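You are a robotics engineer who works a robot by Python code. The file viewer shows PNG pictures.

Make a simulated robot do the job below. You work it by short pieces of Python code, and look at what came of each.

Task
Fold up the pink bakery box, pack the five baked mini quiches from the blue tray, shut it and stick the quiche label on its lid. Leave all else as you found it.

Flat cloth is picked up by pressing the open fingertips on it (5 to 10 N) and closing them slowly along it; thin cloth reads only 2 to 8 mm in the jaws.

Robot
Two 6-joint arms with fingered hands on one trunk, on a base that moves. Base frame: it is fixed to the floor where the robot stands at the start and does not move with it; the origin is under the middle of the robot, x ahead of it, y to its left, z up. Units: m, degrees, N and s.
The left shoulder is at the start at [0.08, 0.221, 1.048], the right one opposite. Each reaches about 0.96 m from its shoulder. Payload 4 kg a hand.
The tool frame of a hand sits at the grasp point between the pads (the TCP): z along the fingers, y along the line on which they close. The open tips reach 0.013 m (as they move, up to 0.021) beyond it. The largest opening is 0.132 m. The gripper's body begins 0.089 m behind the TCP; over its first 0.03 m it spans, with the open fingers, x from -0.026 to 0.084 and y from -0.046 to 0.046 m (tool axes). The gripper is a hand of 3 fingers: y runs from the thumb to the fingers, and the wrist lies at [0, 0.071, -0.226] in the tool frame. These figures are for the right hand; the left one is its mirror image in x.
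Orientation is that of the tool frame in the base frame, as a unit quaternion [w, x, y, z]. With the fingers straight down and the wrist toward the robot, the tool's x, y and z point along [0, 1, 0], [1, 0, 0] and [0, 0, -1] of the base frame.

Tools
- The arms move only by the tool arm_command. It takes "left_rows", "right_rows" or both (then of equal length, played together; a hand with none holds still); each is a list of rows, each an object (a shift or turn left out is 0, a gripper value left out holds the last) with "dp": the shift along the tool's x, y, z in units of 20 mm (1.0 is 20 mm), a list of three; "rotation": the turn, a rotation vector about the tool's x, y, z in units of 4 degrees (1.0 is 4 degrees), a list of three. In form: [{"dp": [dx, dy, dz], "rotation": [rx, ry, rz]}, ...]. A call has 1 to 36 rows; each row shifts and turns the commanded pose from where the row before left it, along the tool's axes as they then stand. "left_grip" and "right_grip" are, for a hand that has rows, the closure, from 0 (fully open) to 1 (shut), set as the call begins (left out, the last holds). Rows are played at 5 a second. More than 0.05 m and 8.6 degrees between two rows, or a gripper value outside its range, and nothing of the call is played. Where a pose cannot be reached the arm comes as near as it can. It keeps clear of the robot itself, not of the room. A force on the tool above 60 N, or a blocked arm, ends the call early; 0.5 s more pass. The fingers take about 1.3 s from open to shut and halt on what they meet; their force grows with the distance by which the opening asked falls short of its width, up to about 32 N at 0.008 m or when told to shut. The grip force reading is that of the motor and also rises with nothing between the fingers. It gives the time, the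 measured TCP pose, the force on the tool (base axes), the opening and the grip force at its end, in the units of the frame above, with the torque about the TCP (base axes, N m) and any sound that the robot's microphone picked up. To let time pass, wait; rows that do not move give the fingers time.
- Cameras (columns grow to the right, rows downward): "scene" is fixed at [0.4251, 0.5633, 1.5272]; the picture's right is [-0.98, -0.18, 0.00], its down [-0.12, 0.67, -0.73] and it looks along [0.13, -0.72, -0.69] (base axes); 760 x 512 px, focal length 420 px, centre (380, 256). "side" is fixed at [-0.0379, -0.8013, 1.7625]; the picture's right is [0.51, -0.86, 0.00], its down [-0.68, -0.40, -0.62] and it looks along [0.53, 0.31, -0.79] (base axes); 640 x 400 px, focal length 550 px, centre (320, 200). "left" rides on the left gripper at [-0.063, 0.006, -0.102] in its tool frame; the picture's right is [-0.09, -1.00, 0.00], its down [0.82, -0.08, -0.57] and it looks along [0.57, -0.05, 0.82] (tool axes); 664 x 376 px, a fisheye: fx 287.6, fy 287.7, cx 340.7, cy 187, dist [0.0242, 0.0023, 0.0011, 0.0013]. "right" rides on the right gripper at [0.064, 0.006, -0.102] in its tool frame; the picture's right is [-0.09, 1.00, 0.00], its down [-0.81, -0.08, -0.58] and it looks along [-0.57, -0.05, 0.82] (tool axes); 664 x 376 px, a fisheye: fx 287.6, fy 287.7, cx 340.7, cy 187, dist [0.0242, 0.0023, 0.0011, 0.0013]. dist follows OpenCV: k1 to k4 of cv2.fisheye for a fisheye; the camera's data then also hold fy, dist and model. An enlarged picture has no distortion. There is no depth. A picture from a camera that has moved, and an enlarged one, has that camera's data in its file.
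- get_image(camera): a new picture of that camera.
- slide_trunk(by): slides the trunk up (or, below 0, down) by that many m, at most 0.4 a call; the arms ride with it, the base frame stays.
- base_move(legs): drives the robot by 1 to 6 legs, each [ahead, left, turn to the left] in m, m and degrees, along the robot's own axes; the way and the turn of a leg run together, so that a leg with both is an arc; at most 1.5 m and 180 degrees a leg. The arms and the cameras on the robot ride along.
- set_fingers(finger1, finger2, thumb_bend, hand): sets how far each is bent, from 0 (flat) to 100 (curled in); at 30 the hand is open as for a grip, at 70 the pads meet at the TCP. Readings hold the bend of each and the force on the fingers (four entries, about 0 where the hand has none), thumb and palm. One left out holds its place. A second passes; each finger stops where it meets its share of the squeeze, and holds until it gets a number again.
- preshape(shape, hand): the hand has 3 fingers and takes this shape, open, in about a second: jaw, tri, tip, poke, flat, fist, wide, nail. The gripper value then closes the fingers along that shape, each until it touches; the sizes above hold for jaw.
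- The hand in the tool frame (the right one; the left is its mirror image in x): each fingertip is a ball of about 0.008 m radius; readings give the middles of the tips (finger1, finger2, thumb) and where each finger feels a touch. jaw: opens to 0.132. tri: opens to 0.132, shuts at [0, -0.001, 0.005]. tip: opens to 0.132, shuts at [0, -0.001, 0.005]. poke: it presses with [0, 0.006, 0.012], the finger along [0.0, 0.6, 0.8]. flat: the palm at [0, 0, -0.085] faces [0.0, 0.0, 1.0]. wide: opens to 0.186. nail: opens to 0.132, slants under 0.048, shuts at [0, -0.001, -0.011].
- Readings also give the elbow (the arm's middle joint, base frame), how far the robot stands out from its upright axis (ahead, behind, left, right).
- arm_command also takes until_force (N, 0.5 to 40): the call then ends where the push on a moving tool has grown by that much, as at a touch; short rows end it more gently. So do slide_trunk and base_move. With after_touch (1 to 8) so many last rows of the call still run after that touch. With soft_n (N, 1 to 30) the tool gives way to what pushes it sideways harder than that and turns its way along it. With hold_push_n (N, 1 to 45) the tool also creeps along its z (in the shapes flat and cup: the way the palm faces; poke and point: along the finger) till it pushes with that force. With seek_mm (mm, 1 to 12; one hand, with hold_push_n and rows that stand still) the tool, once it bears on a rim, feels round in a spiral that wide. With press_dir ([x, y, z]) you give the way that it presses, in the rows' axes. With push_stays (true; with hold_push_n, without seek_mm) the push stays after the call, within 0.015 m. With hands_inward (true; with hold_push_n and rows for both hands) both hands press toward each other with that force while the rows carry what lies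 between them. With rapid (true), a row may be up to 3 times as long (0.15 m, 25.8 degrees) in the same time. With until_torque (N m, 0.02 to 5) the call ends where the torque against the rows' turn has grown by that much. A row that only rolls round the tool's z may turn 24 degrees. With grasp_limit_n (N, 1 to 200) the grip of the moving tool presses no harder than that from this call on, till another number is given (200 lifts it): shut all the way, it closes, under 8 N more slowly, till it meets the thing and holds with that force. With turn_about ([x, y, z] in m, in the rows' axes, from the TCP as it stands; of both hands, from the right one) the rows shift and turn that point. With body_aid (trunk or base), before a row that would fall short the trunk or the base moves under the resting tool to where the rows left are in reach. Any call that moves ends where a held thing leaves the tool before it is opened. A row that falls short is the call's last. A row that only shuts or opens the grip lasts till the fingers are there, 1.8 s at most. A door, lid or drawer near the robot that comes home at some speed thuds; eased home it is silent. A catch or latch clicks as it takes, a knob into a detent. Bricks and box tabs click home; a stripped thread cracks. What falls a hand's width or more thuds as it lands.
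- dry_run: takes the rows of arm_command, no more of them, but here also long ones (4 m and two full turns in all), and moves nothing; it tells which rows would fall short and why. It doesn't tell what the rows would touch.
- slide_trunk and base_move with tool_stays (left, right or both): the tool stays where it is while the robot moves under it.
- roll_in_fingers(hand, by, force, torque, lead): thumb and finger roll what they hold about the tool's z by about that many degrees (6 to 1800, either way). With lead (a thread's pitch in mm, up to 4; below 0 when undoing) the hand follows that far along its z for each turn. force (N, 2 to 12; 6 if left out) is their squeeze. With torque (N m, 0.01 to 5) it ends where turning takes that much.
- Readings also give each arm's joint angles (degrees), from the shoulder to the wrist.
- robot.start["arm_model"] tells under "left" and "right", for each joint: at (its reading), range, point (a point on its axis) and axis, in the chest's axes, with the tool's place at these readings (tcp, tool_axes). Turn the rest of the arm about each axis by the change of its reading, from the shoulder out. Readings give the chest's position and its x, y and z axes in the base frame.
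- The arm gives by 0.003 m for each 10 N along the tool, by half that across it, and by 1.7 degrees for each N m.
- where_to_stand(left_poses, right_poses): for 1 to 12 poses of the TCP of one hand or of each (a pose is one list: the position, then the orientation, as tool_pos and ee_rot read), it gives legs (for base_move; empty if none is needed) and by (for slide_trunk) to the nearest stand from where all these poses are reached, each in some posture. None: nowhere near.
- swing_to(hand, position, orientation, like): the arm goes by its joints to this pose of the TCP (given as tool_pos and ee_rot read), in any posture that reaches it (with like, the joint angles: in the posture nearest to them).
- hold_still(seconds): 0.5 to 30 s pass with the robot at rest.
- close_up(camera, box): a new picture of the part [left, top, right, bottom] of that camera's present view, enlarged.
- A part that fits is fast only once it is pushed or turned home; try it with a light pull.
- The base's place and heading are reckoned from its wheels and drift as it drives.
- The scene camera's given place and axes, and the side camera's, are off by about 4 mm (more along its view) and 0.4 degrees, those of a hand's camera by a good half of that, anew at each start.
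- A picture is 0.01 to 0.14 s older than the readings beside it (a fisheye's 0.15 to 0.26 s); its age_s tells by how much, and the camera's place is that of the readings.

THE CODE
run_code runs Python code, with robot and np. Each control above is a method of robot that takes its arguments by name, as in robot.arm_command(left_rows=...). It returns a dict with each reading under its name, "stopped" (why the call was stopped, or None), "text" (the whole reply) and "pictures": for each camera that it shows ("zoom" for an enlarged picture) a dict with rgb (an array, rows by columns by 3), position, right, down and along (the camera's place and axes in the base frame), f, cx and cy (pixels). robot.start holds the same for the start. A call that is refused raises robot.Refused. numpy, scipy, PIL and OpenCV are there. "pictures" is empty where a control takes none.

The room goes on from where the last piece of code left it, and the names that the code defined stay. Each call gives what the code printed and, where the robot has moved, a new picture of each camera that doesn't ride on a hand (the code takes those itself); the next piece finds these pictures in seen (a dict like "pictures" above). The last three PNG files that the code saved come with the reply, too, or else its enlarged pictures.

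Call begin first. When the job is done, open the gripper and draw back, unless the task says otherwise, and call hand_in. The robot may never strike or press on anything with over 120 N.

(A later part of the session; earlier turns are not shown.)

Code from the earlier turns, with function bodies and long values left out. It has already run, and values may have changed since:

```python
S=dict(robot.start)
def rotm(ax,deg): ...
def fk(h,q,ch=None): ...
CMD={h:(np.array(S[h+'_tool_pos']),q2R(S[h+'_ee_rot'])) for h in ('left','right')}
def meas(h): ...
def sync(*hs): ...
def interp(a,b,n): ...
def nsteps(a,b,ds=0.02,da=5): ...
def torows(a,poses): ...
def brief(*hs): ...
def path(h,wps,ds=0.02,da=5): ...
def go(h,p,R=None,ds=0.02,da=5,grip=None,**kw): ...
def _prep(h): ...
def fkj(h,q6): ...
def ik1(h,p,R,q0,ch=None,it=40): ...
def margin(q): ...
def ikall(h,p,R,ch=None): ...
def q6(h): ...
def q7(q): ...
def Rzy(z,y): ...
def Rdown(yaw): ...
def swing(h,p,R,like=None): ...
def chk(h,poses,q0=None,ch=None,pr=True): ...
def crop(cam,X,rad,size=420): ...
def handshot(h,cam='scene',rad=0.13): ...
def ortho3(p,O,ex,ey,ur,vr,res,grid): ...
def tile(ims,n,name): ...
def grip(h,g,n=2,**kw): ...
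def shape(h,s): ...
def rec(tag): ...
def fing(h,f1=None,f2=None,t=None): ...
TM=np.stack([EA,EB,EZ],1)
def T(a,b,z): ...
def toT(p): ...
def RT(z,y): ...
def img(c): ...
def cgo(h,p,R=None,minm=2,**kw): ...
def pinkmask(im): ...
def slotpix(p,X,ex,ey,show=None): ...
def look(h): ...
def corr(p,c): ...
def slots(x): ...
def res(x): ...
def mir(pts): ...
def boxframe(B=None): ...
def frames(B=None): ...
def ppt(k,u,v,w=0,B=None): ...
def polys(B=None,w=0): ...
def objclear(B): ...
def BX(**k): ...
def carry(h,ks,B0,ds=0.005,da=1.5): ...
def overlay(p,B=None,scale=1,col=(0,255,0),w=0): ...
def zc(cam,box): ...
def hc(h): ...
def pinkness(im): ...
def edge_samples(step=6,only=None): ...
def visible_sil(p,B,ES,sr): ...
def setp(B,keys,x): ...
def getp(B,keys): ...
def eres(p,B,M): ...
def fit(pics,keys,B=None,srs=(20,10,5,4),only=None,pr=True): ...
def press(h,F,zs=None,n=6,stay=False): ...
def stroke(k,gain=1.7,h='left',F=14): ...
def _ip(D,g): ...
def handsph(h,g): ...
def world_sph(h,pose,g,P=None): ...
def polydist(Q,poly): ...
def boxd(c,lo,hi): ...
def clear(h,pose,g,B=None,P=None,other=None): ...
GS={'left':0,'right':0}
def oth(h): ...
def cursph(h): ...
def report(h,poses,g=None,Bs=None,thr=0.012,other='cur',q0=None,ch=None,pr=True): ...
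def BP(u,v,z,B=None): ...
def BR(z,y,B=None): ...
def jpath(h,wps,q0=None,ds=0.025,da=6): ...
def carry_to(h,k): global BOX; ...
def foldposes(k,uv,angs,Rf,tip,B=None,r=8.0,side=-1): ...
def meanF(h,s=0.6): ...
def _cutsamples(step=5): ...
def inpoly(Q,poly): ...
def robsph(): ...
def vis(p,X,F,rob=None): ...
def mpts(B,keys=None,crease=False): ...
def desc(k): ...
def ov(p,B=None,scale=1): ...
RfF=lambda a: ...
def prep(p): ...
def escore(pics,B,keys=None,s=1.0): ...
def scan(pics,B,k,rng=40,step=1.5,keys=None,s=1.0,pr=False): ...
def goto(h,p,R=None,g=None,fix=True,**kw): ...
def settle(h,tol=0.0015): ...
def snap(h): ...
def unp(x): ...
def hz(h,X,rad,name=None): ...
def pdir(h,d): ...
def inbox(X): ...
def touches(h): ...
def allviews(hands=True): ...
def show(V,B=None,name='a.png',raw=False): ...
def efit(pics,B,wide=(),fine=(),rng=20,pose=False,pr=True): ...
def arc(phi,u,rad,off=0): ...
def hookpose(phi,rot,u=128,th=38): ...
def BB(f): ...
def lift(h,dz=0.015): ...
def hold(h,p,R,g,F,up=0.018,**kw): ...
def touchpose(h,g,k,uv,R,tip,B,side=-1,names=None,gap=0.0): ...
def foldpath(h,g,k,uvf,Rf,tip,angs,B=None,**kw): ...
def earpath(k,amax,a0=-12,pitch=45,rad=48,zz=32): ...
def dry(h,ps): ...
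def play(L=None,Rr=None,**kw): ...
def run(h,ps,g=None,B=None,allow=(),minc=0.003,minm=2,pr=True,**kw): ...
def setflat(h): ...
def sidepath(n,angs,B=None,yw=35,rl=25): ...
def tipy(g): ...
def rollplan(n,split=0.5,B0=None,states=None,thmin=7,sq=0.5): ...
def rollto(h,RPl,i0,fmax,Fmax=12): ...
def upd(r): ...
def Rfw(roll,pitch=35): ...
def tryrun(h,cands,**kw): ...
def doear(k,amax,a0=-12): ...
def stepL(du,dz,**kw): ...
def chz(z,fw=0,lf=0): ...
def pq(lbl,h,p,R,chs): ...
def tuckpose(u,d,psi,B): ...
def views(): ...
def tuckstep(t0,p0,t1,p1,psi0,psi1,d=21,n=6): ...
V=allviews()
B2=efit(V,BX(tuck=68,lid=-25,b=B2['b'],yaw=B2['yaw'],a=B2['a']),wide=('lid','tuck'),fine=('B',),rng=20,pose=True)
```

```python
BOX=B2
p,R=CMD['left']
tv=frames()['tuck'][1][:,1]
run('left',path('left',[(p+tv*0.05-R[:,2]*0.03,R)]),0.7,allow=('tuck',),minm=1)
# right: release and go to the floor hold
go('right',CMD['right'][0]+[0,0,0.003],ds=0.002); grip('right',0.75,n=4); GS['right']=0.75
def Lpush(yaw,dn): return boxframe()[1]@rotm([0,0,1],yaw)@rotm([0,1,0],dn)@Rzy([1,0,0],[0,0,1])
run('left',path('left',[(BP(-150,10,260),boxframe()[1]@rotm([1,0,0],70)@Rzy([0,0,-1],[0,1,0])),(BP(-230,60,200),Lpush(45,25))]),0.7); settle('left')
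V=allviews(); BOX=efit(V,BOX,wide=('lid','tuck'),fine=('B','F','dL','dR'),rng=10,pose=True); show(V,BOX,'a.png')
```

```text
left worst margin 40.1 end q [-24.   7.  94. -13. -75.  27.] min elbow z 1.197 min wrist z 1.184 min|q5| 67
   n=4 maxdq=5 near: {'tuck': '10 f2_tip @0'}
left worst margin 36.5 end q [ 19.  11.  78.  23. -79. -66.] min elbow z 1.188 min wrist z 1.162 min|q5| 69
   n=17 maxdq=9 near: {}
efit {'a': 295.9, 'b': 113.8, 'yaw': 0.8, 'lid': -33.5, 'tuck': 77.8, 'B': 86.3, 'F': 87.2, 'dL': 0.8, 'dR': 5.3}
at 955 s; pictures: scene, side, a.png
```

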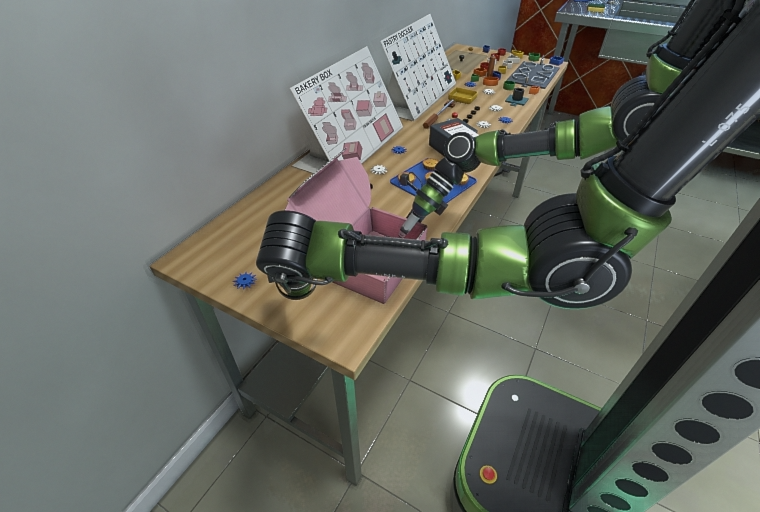

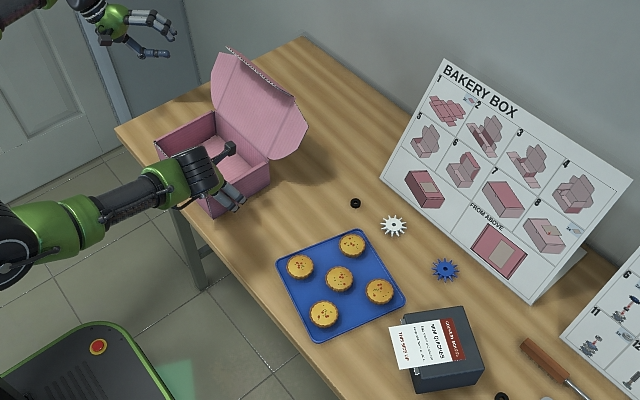

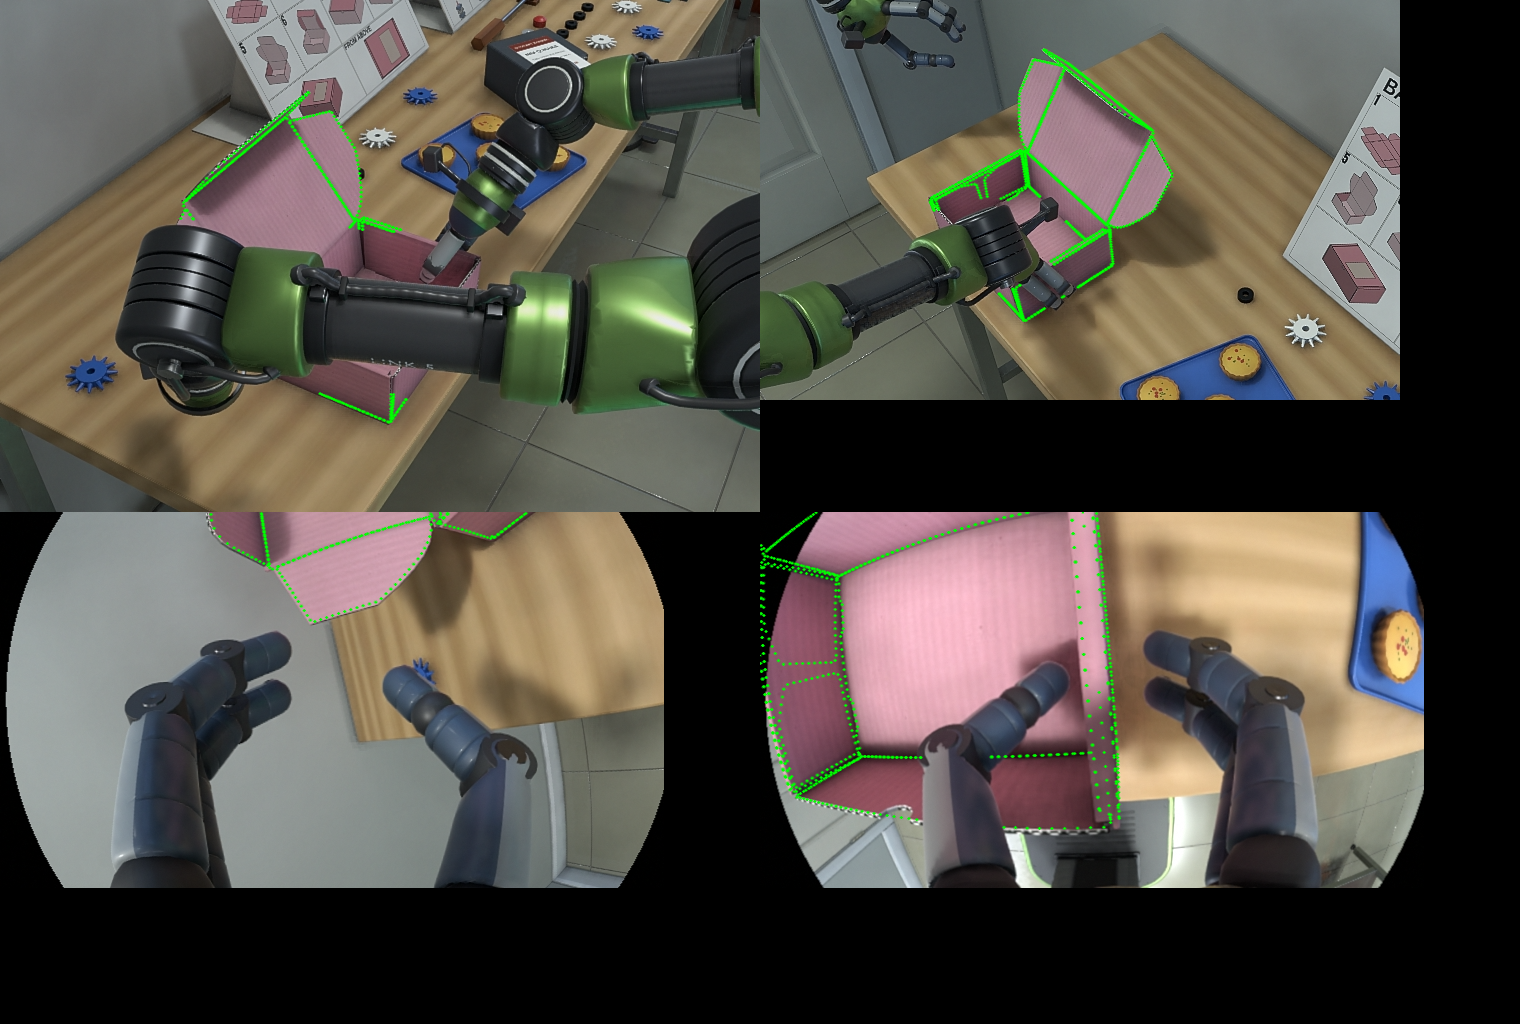

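```python
Rp=CMD['right'][1]; Rh=BR([0,0,-1],[1,0,0])
run('right',path('right',[(CMD['right'][0]+[0,0,0.06],Rp),(BP(60,-40,130),boxframe()[1]@rotm([1,0,0],15)@Rzy([0,0,-1],[1,0,0]))]),0.75)
upd(robot.base_move(legs=[[0.09,0,0]],tool_stays='both')); 
upd(robot.slide_trunk(by=-0.085,tool_stays='both')); sync(); brief(); print(S['robot x, y, heading'],S['chest position'])
hold('right',BP(15,-5,13),Rh,0.35,22,up=0.02,pr=True)
# plan the push on the left flap
def Lfl(al,B):
    Rk=frames(B)['lid'][1]     # lid axes: u, along the lid, inner normal
    return Rk@rotm([0,1,0],np.interp(al,[0,110],[-5,25]))@Rzy([1,0,0],[0,1,0])
for al in(0,30,60,90,112):
    Bk=BX(dL=al); ps=touchpose('left',1.0,'dL',(-141,205),Lfl(al,Bk),np.array([0,0.005,0.004]),Bk); print(al,inbox(ps[0]),end=' '); report('left',[ps],1.0,Bk,q0=ikall('left',*ps)[0][0] if ikall('left',*ps) else None)
```

```text
right worst margin 46.4 end q [-15.   5.  84.  38. -69.  91.] min elbow z 1.193 min wrist z 1.071 min|q5| 54
   n=6 maxdq=6 near: {'SR': '11 f2_tip @0', 'TR': '11 f2_tip @1'}
left p [0.6895 0.0235 1.0048] err mm [0. 0. 0.] aerr 0.0 F [0.4, -0.5, 0.4] w 0.0381 ff [0.1, 0.0, 0.0, 0.0, 0.0, 0.0] q [24.6, -1.6, 0.0, 107.1, 23.7, -95.5, -64.4]
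right p [ 0.4997 -0.2197  0.9344] err mm [0. 0. 0.] aerr 0.0 F [0.3, -0.4, -0.7] w 0.0342 ff [0.0, 0.0, 0.1, 0.1, 0.1, 0.0] q [-19.2, -8.7, 0.0, 112.5, 34.3, -78.1, 103.2]
[0.098, -0.0302, -19.5] [0.0977, -0.0331, 1.4847]
right worst margin 37.1 end q [-21.   8.  79.  39. -75. 103.] min elbow z 1.108 min wrist z 1.062 min|q5| 75
   n=6 maxdq=7 near: {'eFR': '5 f2_1 @3', 'SR': '7 f2_2 @2', 'TR': '1 f2_1 @3', 'IR': '1 f2_1 @3'}
Traceback (most recent call last):
  File "code103", line 5, in <module>
    hold('right',BP(15,-5,13),Rh,0.35,22,up=0.02,pr=True)
    ~~~~^^^^^^^^^^^^^^^^^^^^^^^^^^^^^^^^^^^^^^^^^^^^^^^^^
  File "code54", line 5, in hold
    goto(h,p+[0,0,up],R,g,**kw)
    ~~~~^^^^^^^^^^^^^^^^^^^^^^^
  File "code40", line 3, in goto
    r=run(h,path(h,[(p,R)],**pk),g,**kw)
  File "code62", line 24, in run
    if w<minm or bad: raise RuntimeError('not played: margin %.0f, %s'%(w,bad))
                      ^^^^^^^^^^^^^^^^^^^^^^^^^^^^^^^^^^^^^^^^^^^^^^^^^^^^^^^^^
RuntimeError: not played: margin 37, {'TR': (0.0006426637519447499, 'f2_1', 3), 'IR': (0.0006354796417953807, 'f2_1', 3)}
at 961 s; pictures: scene, side
```

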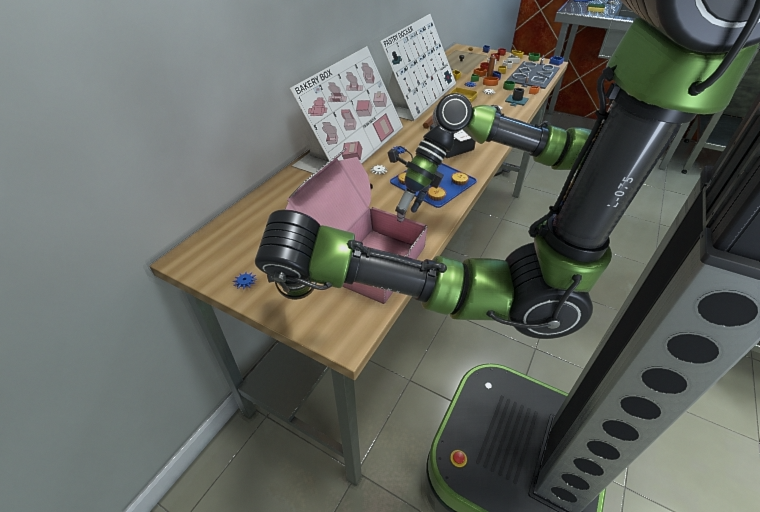

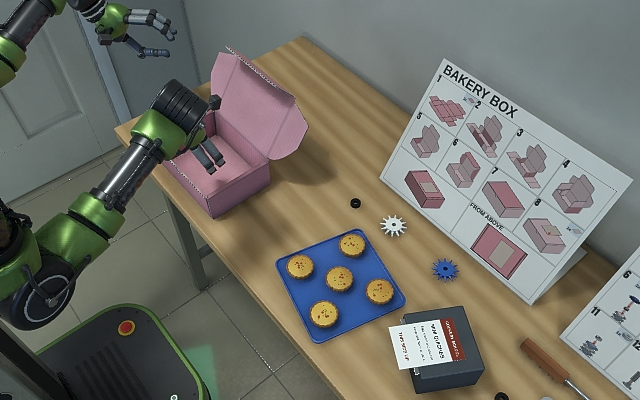

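```python
goto('right',BP(10,-5,110),Rh,0.35)
hold('right',BP(10,-5,13),Rh,0.35,22,up=0.02,pr=True)
def Lfl(al,B):
    Rk=frames(B)['lid'][1]     # lid axes: u, along the lid, inner normal
    return Rk@rotm([0,1,0],np.interp(al,[0,110],[-5,25]))@Rzy([1,0,0],[0,1,0])
for al in(0,30,60,90,112):
    Bk=BX(dL=al); ps=touchpose('left',1.0,'dL',(-141,205),Lfl(al,Bk),np.array([0,0.005,0.004]),Bk); print(al,inbox(ps[0]),end=' '); o=ikall('left',*ps); report('left',[ps],1.0,Bk,q0=o[0][0] if o else None)
```

```text
right worst margin 32.9 end q [-22.   8.  79.  39. -74. 104.] min elbow z 1.118 min wrist z 1.062 min|q5| 74
   n=4 maxdq=4 near: {}
SOUND: heard: click, click
SOUND: heard: click, click
hold right [ 9.2 -4.9 13.4] [-5.9, -0.5, 22.9] [7.5, 7.2, 0.0, 0.0, 8.4, 0.0]
0 [-145.  129.  100.] left worst margin -99.0 end q [  16.   45.    7.   36. -101. -103.] min elbow z 1.193 min wrist z 1.016 min|q5| 101
   n=1 maxdq=0 near: {'dL': '-0 f1_1 @0'}
30 [-149.   107.3  116.5] left worst margin -99.0 end q [ 18.  45.   7.  38. -96. -98.] min elbow z 1.192 min wrist z 1.014 min|q5| 96
   n=1 maxdq=0 near: {'dL': '0 f1_tip @0'}
60 [-137.4   86.8  132.1] left worst margin 11.3 end q [  18.   28.   42. -139.  104.   99.] min elbow z 1.171 min wrist z 1.018 min|q5| 104
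   n=1 maxdq=0 near: {'dL': '-0 f1_tip @0'}
90 [-113.1   74.6  141.3] left worst margin 10.4 end q [  15.   16.   65.   42. -105.  -66.] min elbow z 1.135 min wrist z 1.046 min|q5| 105
   n=1 maxdq=0 near: {'dL': '0 f1_tip @0'}
112 [-92.   74.  141.8] left worst margin 13.3 end q [  12.   12.   73.   42. -102.  -58.] min elbow z 1.125 min wrist z 1.059 min|q5| 102
   n=1 maxdq=0 near: {'dL': '0 f1_tip @0'}
at 969 s; pictures: scene, side
```

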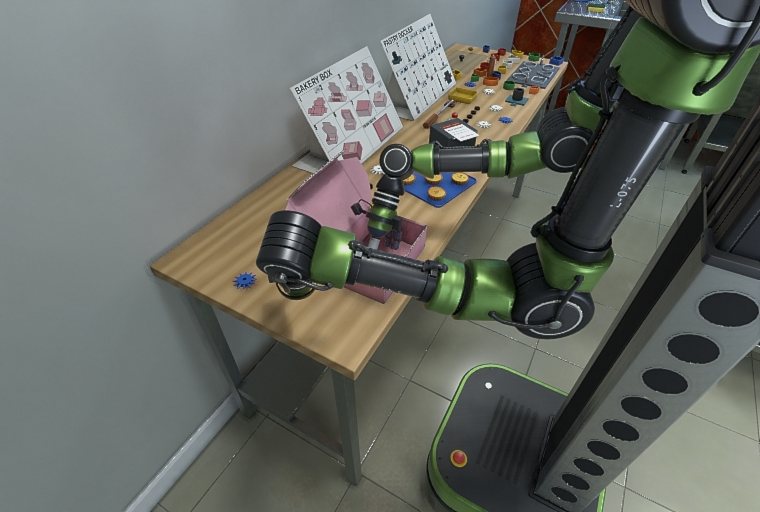

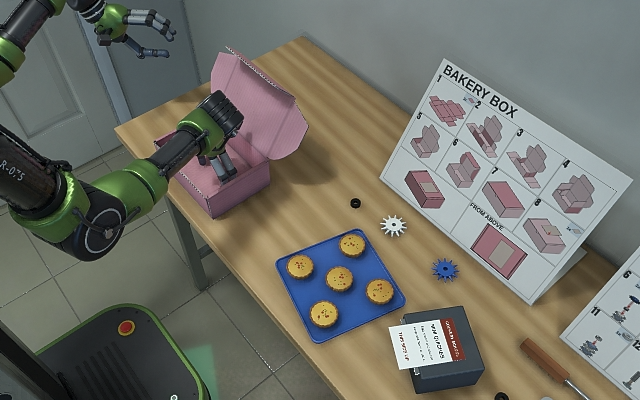

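```python
def Lfl(al,B,rho=90,y0=0,y1=20,dn=0):
    Rk=frames(B)['lid'][1]
    return Rk@rotm([0,1,0],np.interp(al,[0,110],[y0,y1]))@rotm([0,0,1],-dn)@Rzy([1,0,0],[0,np.cos(np.radians(rho)),np.sin(np.radians(rho))])
n_,c_,r_=handsph('left',0.6); tth=c_[n_.index('th_tip')]
for rho,g,tip,dn in((37,1.0,np.array([0,0.005,0.004]),0),(90,0.6,tth,0),(90,0.6,tth,20),(70,0.6,tth,15)):
  print('rho',rho,'dn',dn); q0=None
  for al in(0,30,60,90,112):
    Bk=BX(dL=al,lid=BOX['ang']['lid']+np.interp(al,[0,30,90,112],[0,15,0,-5])); ps=touchpose('left',g,'dL',(-141,207),Lfl(al,Bk,rho,dn=dn),tip,Bk); o=ikall('left',*ps)
    cl=clear('left',ps,g,Bk,o[0][2] if o else None,cursph('right'))
    print(al,inbox(ps[0]),[(np.round(x[0]).astype(int).tolist(),int(x[1])) for x in o if x[0][4]<0][:1],{k:(round(v[0]*1000),v[1]) for k,v in cl.items() if v[0]<0.015})
```

```text
rho 37 dn 0
0 [-145.   143.6   92.6] [] {'dL': (0, 'f1_1')}
30 [-151.8  102.9  121.9] [([20, 24, 45, 51, -78, -127], 37)] {'dL': (0, 'f1_1')}
60 [-137.9   83.1  133.5] [([19, 15, 64, 45, -83, -110], 32)] {'dL': (0, 'f1_1')}
90 [-112.7   78.9  141.9] [([15, 11, 74, 40, -86, -95], 29)] {'dL': (0, 'f1_tip')}
112 [-92.9  84.4 142.2] [([11, 10, 76, 37, -87, -86], 28)] {'dL': (0, 'f2_tip')}
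rho 90 dn 0
0 [-145.   164.5   81.8] [] {'dL': (0, 'f2_1'), 'table': (12, 'cam')}
30 [-169.9  104.1  125.7] [([24, 20, 44, 84, -65, 175], -2)] {'dL': (0, 'f2_tip')}
60 [-123.9   49.   157.6] [([20, 1, 80, 69, -61, -159], 13)] {'dL': (0, 'th_tip')}
90 [-99.3  52.1 167.3] [([15, -3, 89, 56, -57, -140], 31)] {'dL': (0, 'th_tip')}
112 [-79.5  60.6 169.3] [([10, -3, 93, 46, -56, -127], 44)] {'dL': (0, 'th_tip')}
rho 90 dn 20
0 [-144.8  166.7   81.8] [] {'dL': (0, 'f2_1')}
30 [-172.3  108.8  125.3] [([21, 19, 59, 61, -67, -176], -4)] {'dL': (0, 'f2_tip')}
60 [-123.6   49.8  158.7] [([16, 4, 87, 49, -70, -153], 19)] {'dL': (0, 'th_tip')}
90 [-99.   53.  168.3] [([11, 4, 92, 38, -71, -137], 34)] {'dL': (0, 'th_tip')}
112 [-79.3  61.6 170.2] [([7, 5, 93, 32, -73, -128], 42)] {'dL': (0, 'th_tip')}
rho 70 dn 15
0 [-141.7  174.3   90.3] [] {'dL': (0, 'f1_1')}
30 [-169.1  114.8  135. ] [([20, 20, 59, 52, -70, -152], 19)] {'dL': (0, 'f2_2')}
60 [-121.1   57.7  167.2] [([16, 6, 86, 41, -76, -131], 38)] {'dL': (0, 'th_tip')}
90 [-96.7  62.2 175.6] [([11, 6, 91, 33, -79, -116], 35)] {'dL': (0, 'th_tip')}
112 [-77.2  71.4 176.6] [([7, 7, 91, 28, -82, -108], 33)] {'dL': (0, 'th_tip')}
at 969 s; pictures: none, as the robot has not moved
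```

```python
for rho,g,tip,dn,y0,nm in((70,0.6,tth,20,15,['th_']),(80,0.6,tth,30,25,['th_']),(37,1.0,np.array([0,0.005,0.004]),25,0,None)):
  print('rho',rho,'dn',dn); q0=None
  for al in(0,30,60,90,112):
    Bk=BX(dL=al,lid=BOX['ang']['lid']+np.interp(al,[0,30,90,112],[0,15,0,-5])); ps=touchpose('left',g,'dL',(-141,207),Lfl(al,Bk,rho,dn=dn,y0=y0,y1=10),tip,Bk,names=nm); o=ikall('left',*ps)
    cl=clear('left',ps,g,Bk,o[0][2] if o else None,cursph('right'))
    print(al,inbox(ps[0]),[(np.round(x[0]).astype(int).tolist(),int(x[1])) for x in o if x[0][4]<0][:1],{k:(round(v[0]*1000),v[1]) for k,v in cl.items() if v[0]<0.015},round(cl['other'][0]*1000))
```

```text
rho 70 dn 20
0 [-132.1  105.5  142.6] [([13, 16, 73, 32, -78, -126], 37)] {'dL': (0, 'th_tip')} 102
30 [-131.5   64.6  155.6] [([15, 5, 88, 39, -71, -135], 36)] {'dL': (0, 'th_tip')} 82
60 [-119.2   58.   167.1] [([14, 7, 89, 36, -78, -129], 36)] {'dL': (0, 'th_tip')} 73
90 [-98.7  61.8 175.9] [([11, 10, 86, 34, -84, -122], 31)] {'dL': (0, 'th_tip')} 63
112 [-81.7  70.6 177.4] [([8, 13, 82, 33, -86, -119], 28)] {'dL': (0, 'th_tip')} 59
rho 80 dn 30
0 [-126.7  103.4  137.4] [([8, 14, 82, 20, -76, -125], 39)] {'dL': (0, 'th_1')} 90
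30 [-127.6   62.1  150.8] [([11, 2, 96, 28, -67, -136], 35)] {'dL': (0, 'th_tip')} 74
60 [-116.9   54.4  162.9] [([10, 5, 94, 28, -76, -134], 38)] {'dL': (0, 'th_tip')} 67
90 [-98.1  57.4 172.5] [([8, 10, 88, 29, -84, -131], 31)] {'dL': (0, 'th_tip')} 58
112 [-82.2  65.7 174.5] [([6, 15, 82, 30, -86, -130], 28)] {'dL': (0, 'th_tip')} 53
rho 37 dn 25
0 [-146.3  147.9   92. ] [] {'dL': (0, 'f1_0')} 147
30 [-153.4  104.5  123.5] [([14, 25, 58, 28, -85, -122], 29)] {'dL': (0, 'f1_1')} 132
60 [-139.8   84.8  134.9] [([13, 22, 64, 25, -93, -113], 21)] {'dL': (0, 'f1_1')} 111
90 [-113.7   80.6  143.2] [([9, 23, 65, 23, -98, -104], 16)] {'dL': (0, 'f2_1')} 88
112 [-98.2  85.  144.5] [([7, 25, 61, 23, -100, -99], 14)] {'dL': (0, 'f2_tip')} 79
at 969 s; pictures: none, as the robot has not moved
```

```python
LID0=BOX['ang']['lid']
def lp(al,dl,uv=(-140,209),gap=0):
    Bk=BX(dL=al,lid=LID0+dl); return touchpose('left',0.6,'dL',uv,Lfl(al,Bk,70,dn=20,y0=15,y1=10),tth,Bk,names=['th_'],gap=gap)
p0=lp(0,0,gap=0.012); ex=boxframe()[1][:,0]
run('left',path('left',[(p0[0]-ex*0.07,p0[1]),p0]),0.6); settle('left')
ps=[lp(a,d) for a,d in((0,0),(6,3),(12,6),(20,9),(28,11),(36,12),(45,12))]
run('left',ps,0.6,allow=('dL',),pr=False); print(meanF('left'))
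V=allviews(); B2=efit(V,BX(dL=40,lid=LID0+14),wide=('lid','dL'),fine=('B',),rng=20,pose=True); show(V,B2,'a.png')
```

```text
left worst margin 21.2 end q [  13.   18.   69.   32.  -76. -126.] min elbow z 1.110 min wrist z 1.090 min|q5| 76
   n=17 maxdq=5 near: {}
(array([-2.4,  2.7, -1.6]), [0.1, 0.0, 0.0, 0.0, 3.5, 0.0])
efit {'a': 293.8, 'b': 113.8, 'yaw': 0.1, 'lid': -3.1, 'dL': 20.6, 'B': 86.3}
at 976 s; pictures: scene, side, a.png
```

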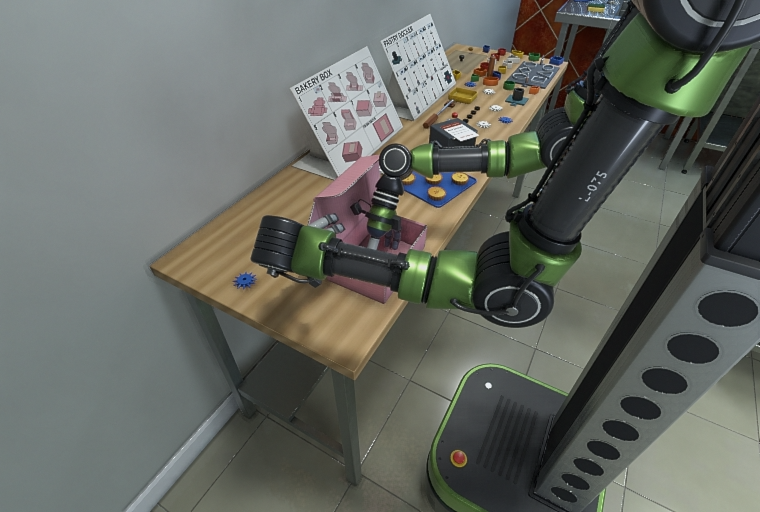

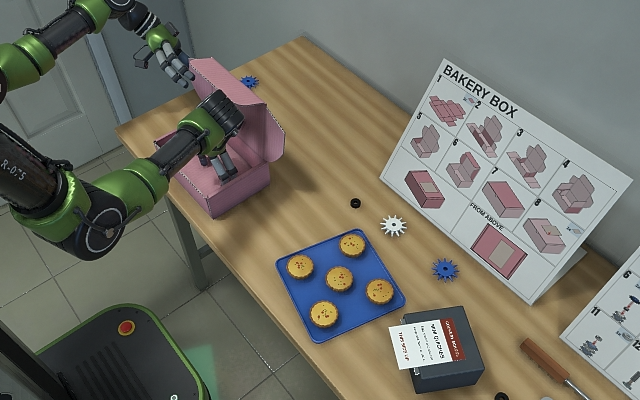

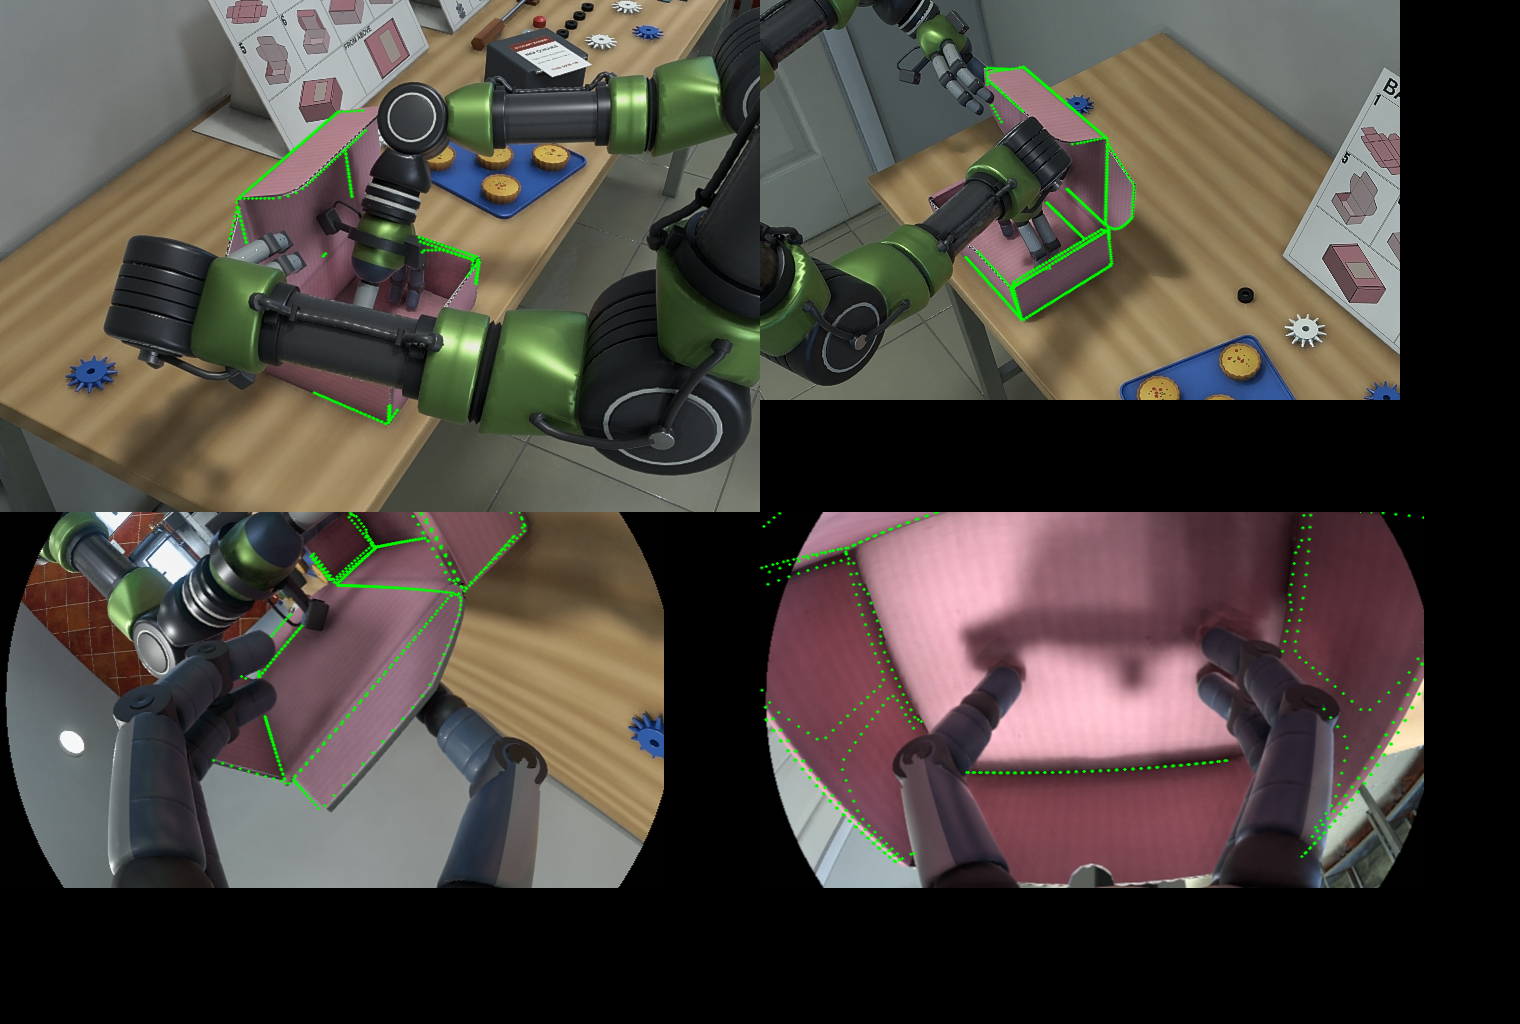

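```python
BOX.update(a=B2['a'],b=B2['b'],yaw=B2['yaw'])
uvL=(-150,220)
ps=[lp(18,27,(-135,215)),lp(14,18,(-143,218)),lp(8,8,uvL),lp(0,0,uvL,gap=0.004)]
run('left',ps,0.6,allow=('dL','lid'),pr=False)
V=allviews(); B2=efit(V,BX(dL=0,lid=LID0),wide=('lid','dL'),rng=15); LID0=B2['ang']['lid']
def thumbuv(B):
    p,R=meas('left'); t,Rk=frames(B)['dL']; return np.round(Rk.T@(p+R@np.array(S['left_fingertips'][2])-t)*1000)
al,dl=0,0
for al1,dl1 in((22,18),(38,None),(54,None)):
    dl1=dl if dl1 is None else dl1
    ps=[lp(al+(al1-al)*s,dl+(dl1-dl)*s,uvL) for s in np.linspace(0,1,6)[1:]]
    run('left',ps,0.6,allow=('dL','lid'),pr=False)
    V=allviews(); B2=efit(V,BX(dL=al1,lid=LID0+dl1),wide=('lid','dL'),rng=15)
    al,dl=B2['ang']['dL'],B2['ang']['lid']-LID0; print(thumbuv(B2),S['left_finger forces'])
    if abs(thumbuv(B2)[0])>160: break
show(V,B2,'a.png')
```

```text
Traceback (most recent call last):
  File "code108", line 4, in <module>
    run('left',ps,0.6,allow=('dL','lid'),pr=False)
    ~~~^^^^^^^^^^^^^^^^^^^^^^^^^^^^^^^^^^^^^^^^^^^
  File "code62", line 28, in run
    return play(**{('L' if h=='left' else 'Rr'):ps},**kw)
  File "code62", line 11, in play
    r=upd(robot.arm_command(**a,**kw))
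          ~~~~~~~~~~~~~~~~~^^^^^^^^^^
Refused: row 1 steps farther than a row can; nothing moved
at 976 s; pictures: scene, side
```

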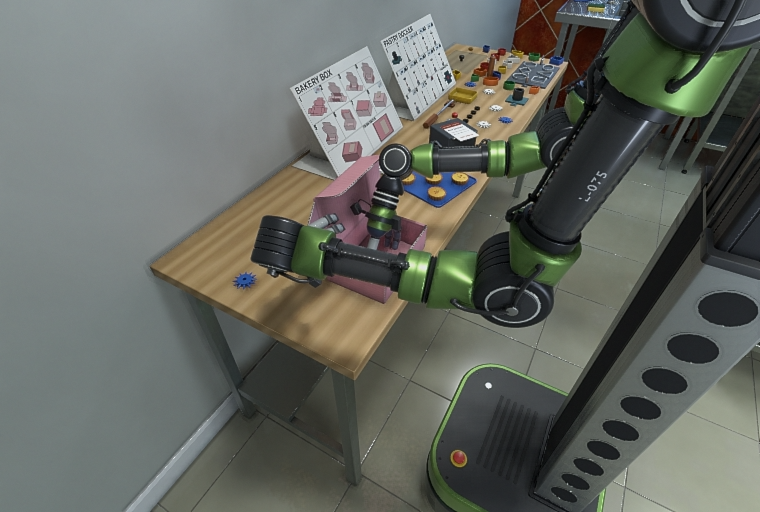

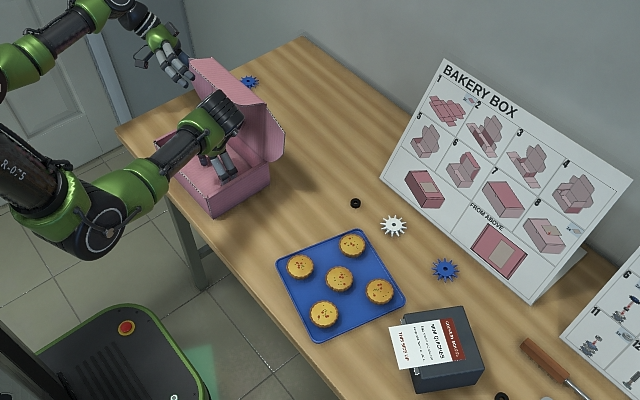

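```python
BLo=BX(lid=LID0+12)
def lp(al,dl,uv=(-140,209),gap=0):
    Bk=BX(dL=al,lid=LID0+dl); return touchpose('left',0.6,'dL',uv,Lfl(al,BLo,70,dn=20,y0=15,y1=10),tth,Bk,names=['th_'],gap=gap)
ps=path('left',[lp(18,27,(-135,215)),lp(14,18,(-143,218)),lp(8,8,uvL),lp(0,0,uvL,gap=0.004)],ds=0.01)
run('left',ps,0.6,allow=('dL','lid'),pr=False)
V=allviews(); B2=efit(V,BX(dL=0,lid=LID0),wide=('lid','dL'),rng=15); LID0=B2['ang']['lid']
def thumbuv(B):
    p,R=meas('left'); t,Rk=frames(B)['dL']; return np.round(Rk.T@(p+R@np.array(S['left_fingertips'][2])-t)*1000)
al,dl=0,0
for al1,dl1 in((22,18),(38,None),(54,None)):
    dl1=dl if dl1 is None else dl1
    ps=path('left',[lp(al+(al1-al)*s,dl+(dl1-dl)*s,uvL) for s in np.linspace(0,1,6)[1:]])
    run('left',ps,0.6,allow=('dL','lid'),pr=False)
    V=allviews(); B2=efit(V,BX(dL=al1,lid=LID0+dl1),wide=('lid','dL'),rng=15)
    al,dl=B2['ang']['dL'],B2['ang']['lid']-LID0; print(thumbuv(B2),S['left_finger forces'])
    if abs(thumbuv(B2)[0])>160: break
show(V,B2,'a.png')
```

```text
efit {'lid': -13.8, 'dL': 8.6}
efit {'lid': -2.9, 'dL': 29.2}
[-154.  217.   -9.] [0.0, 0.0, 0.1, 0.1, 2.5, 0.1]
efit {'lid': -3.0, 'dL': 38.8}
[-151.  218.  -10.] [0.1, 0.0, 0.1, 0.0, 2.4, 0.0]
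efit {'lid': -3.1, 'dL': 56.5}
[-151.  219.  -12.] [0.0, 0.0, 0.1, 0.0, 2.3, 0.0]
at 984 s; pictures: scene, side, a.png
```

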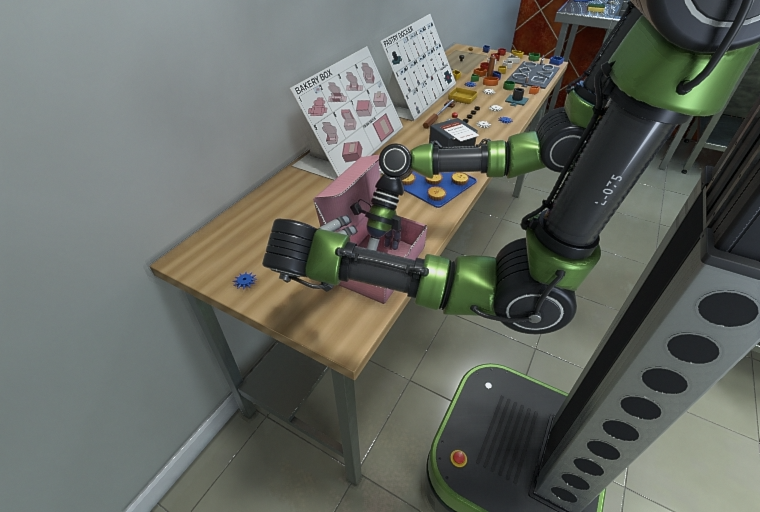

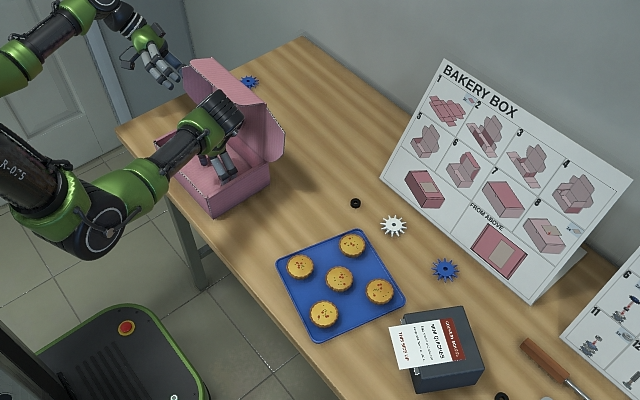

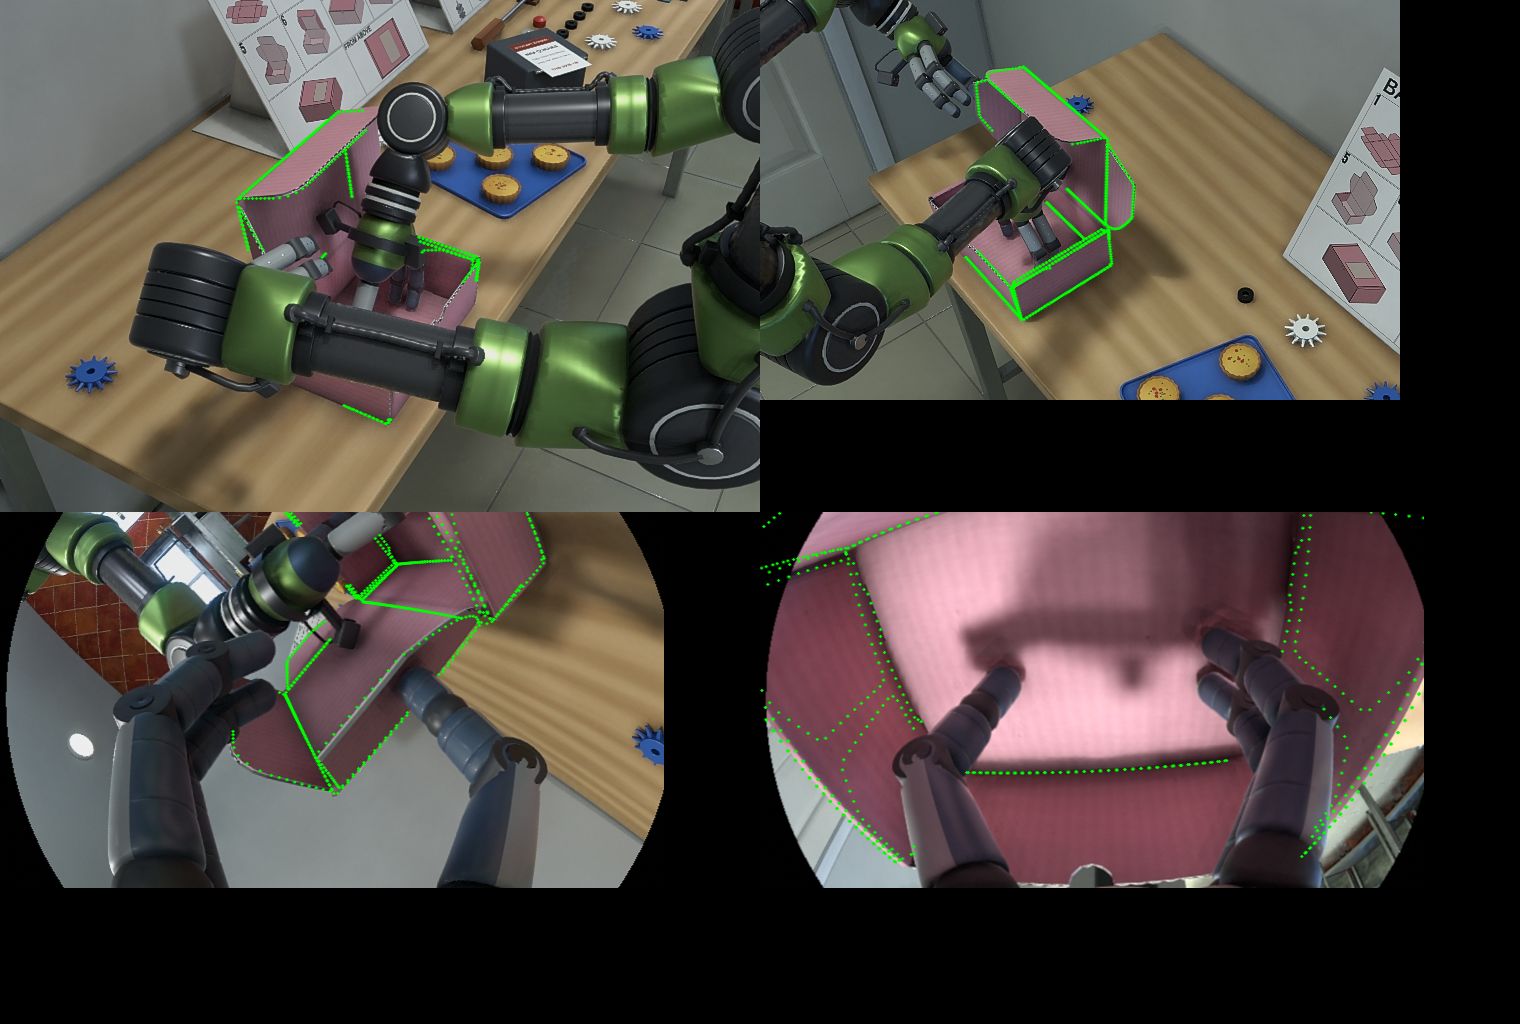

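```python
def flapto(al,dl,al1,dl1,uv=uvL,gap=0):
    ps=path('left',[lp(al+(al1-al)*s,dl+(dl1-dl)*s,uv,gap*s) for s in np.linspace(0,1,max(3,int(abs(al1-al)/5)+1))[1:]])
    run('left',ps,0.6,allow=('dL','lid'),pr=False)
    V=allviews(); B2=efit(V,BX(dL=al1,lid=LID0+dl1),wide=('lid','dL'),rng=15); print(thumbuv(B2),S['left_finger forces'][4],S['clock'])
    return V,B2,B2['ang']['dL'],B2['ang']['lid']-LID0
V,B2,al,dl=flapto(al,dl,76,dl-2,(-147,220))
V,B2,al,dl=flapto(al,dl,97,dl-3,(-145,220))
a1=al
V,B2,al,dl=flapto(al,dl,62,dl,(-145,220))
show(V,B2,'a.png')
```

```text
efit {'lid': -4.1, 'dL': 78.7}
[-146.  220.  -15.] 2.4 985.8
efit {'lid': -5.5, 'dL': 103.3}
[-142.  218.  -16.] 2.4 987.4
efit {'lid': -10.8, 'dL': 71.1}
[-149.  216.  -15.] 0.1 990.2
at 990 s; pictures: scene, side, a.png
```

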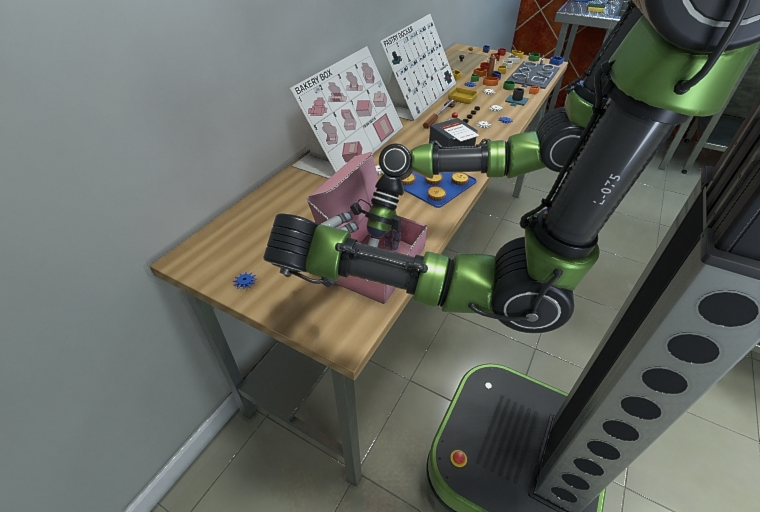

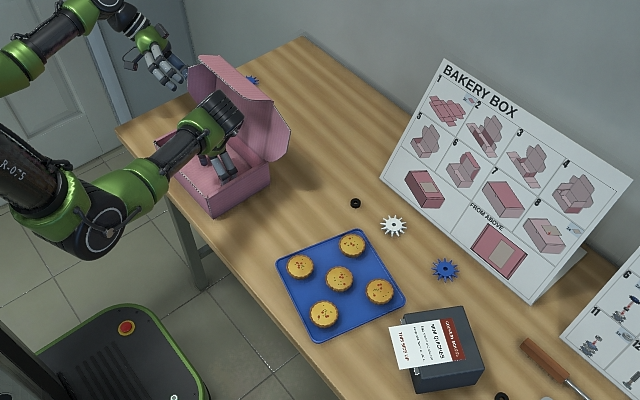

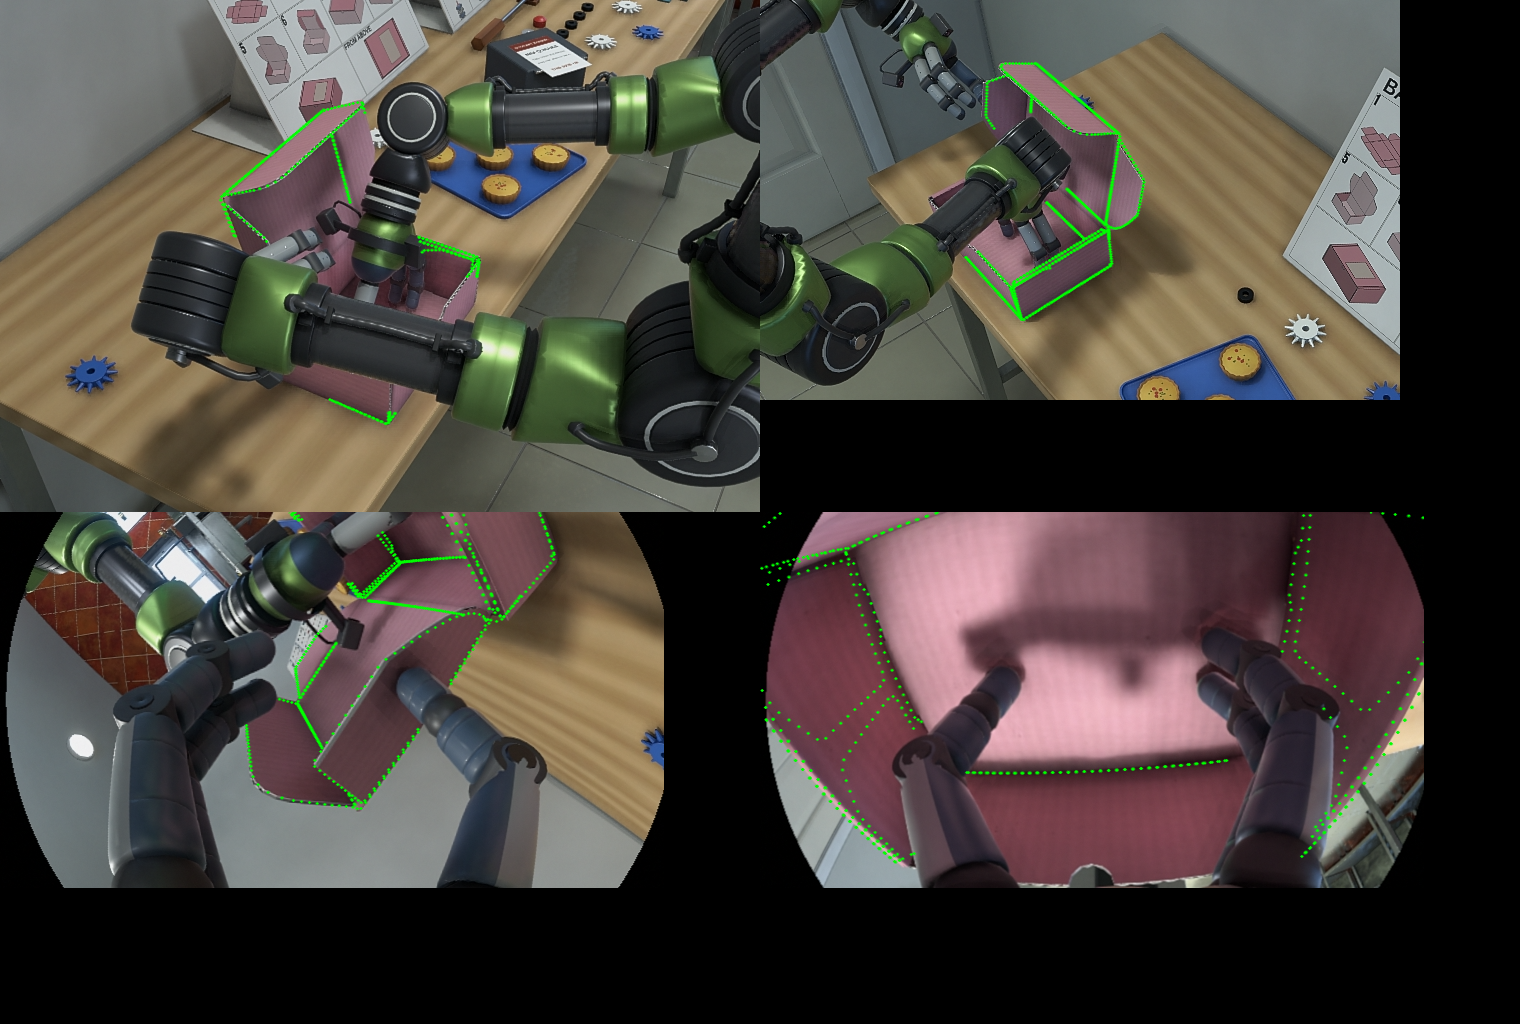

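```python
V,B2,al,dl=flapto(62,dl,97,dl+1,(-145,220))
for i in range(8):
    upd(robot.hold_still(seconds=2.5)); print(S['left_finger forces'][4],end=' ')
V,B2,al,dl=flapto(al,dl,62,dl,(-145,220))
upd(robot.hold_still(seconds=10))
V=allviews(); B2=efit(V,B2,wide=('lid','dL','tuck'),rng=8)
```

```text
efit {'lid': -9.0, 'dL': 103.7}
[-142.  219.  -16.] 1.8 992.6
1.6 1.5 1.1 1.5 1.4 1.2 1.0 1.5 efit {'lid': -11.9, 'dL': 44.5}
[-148.  217.    9.] 0.0 1015.2
efit {'lid': -11.9, 'dL': 44.5, 'tuck': 76.7}
at 1026 s; pictures: scene, side, 1279_zoom.png, 1284_zoom.png, 1285_zoom.png
```

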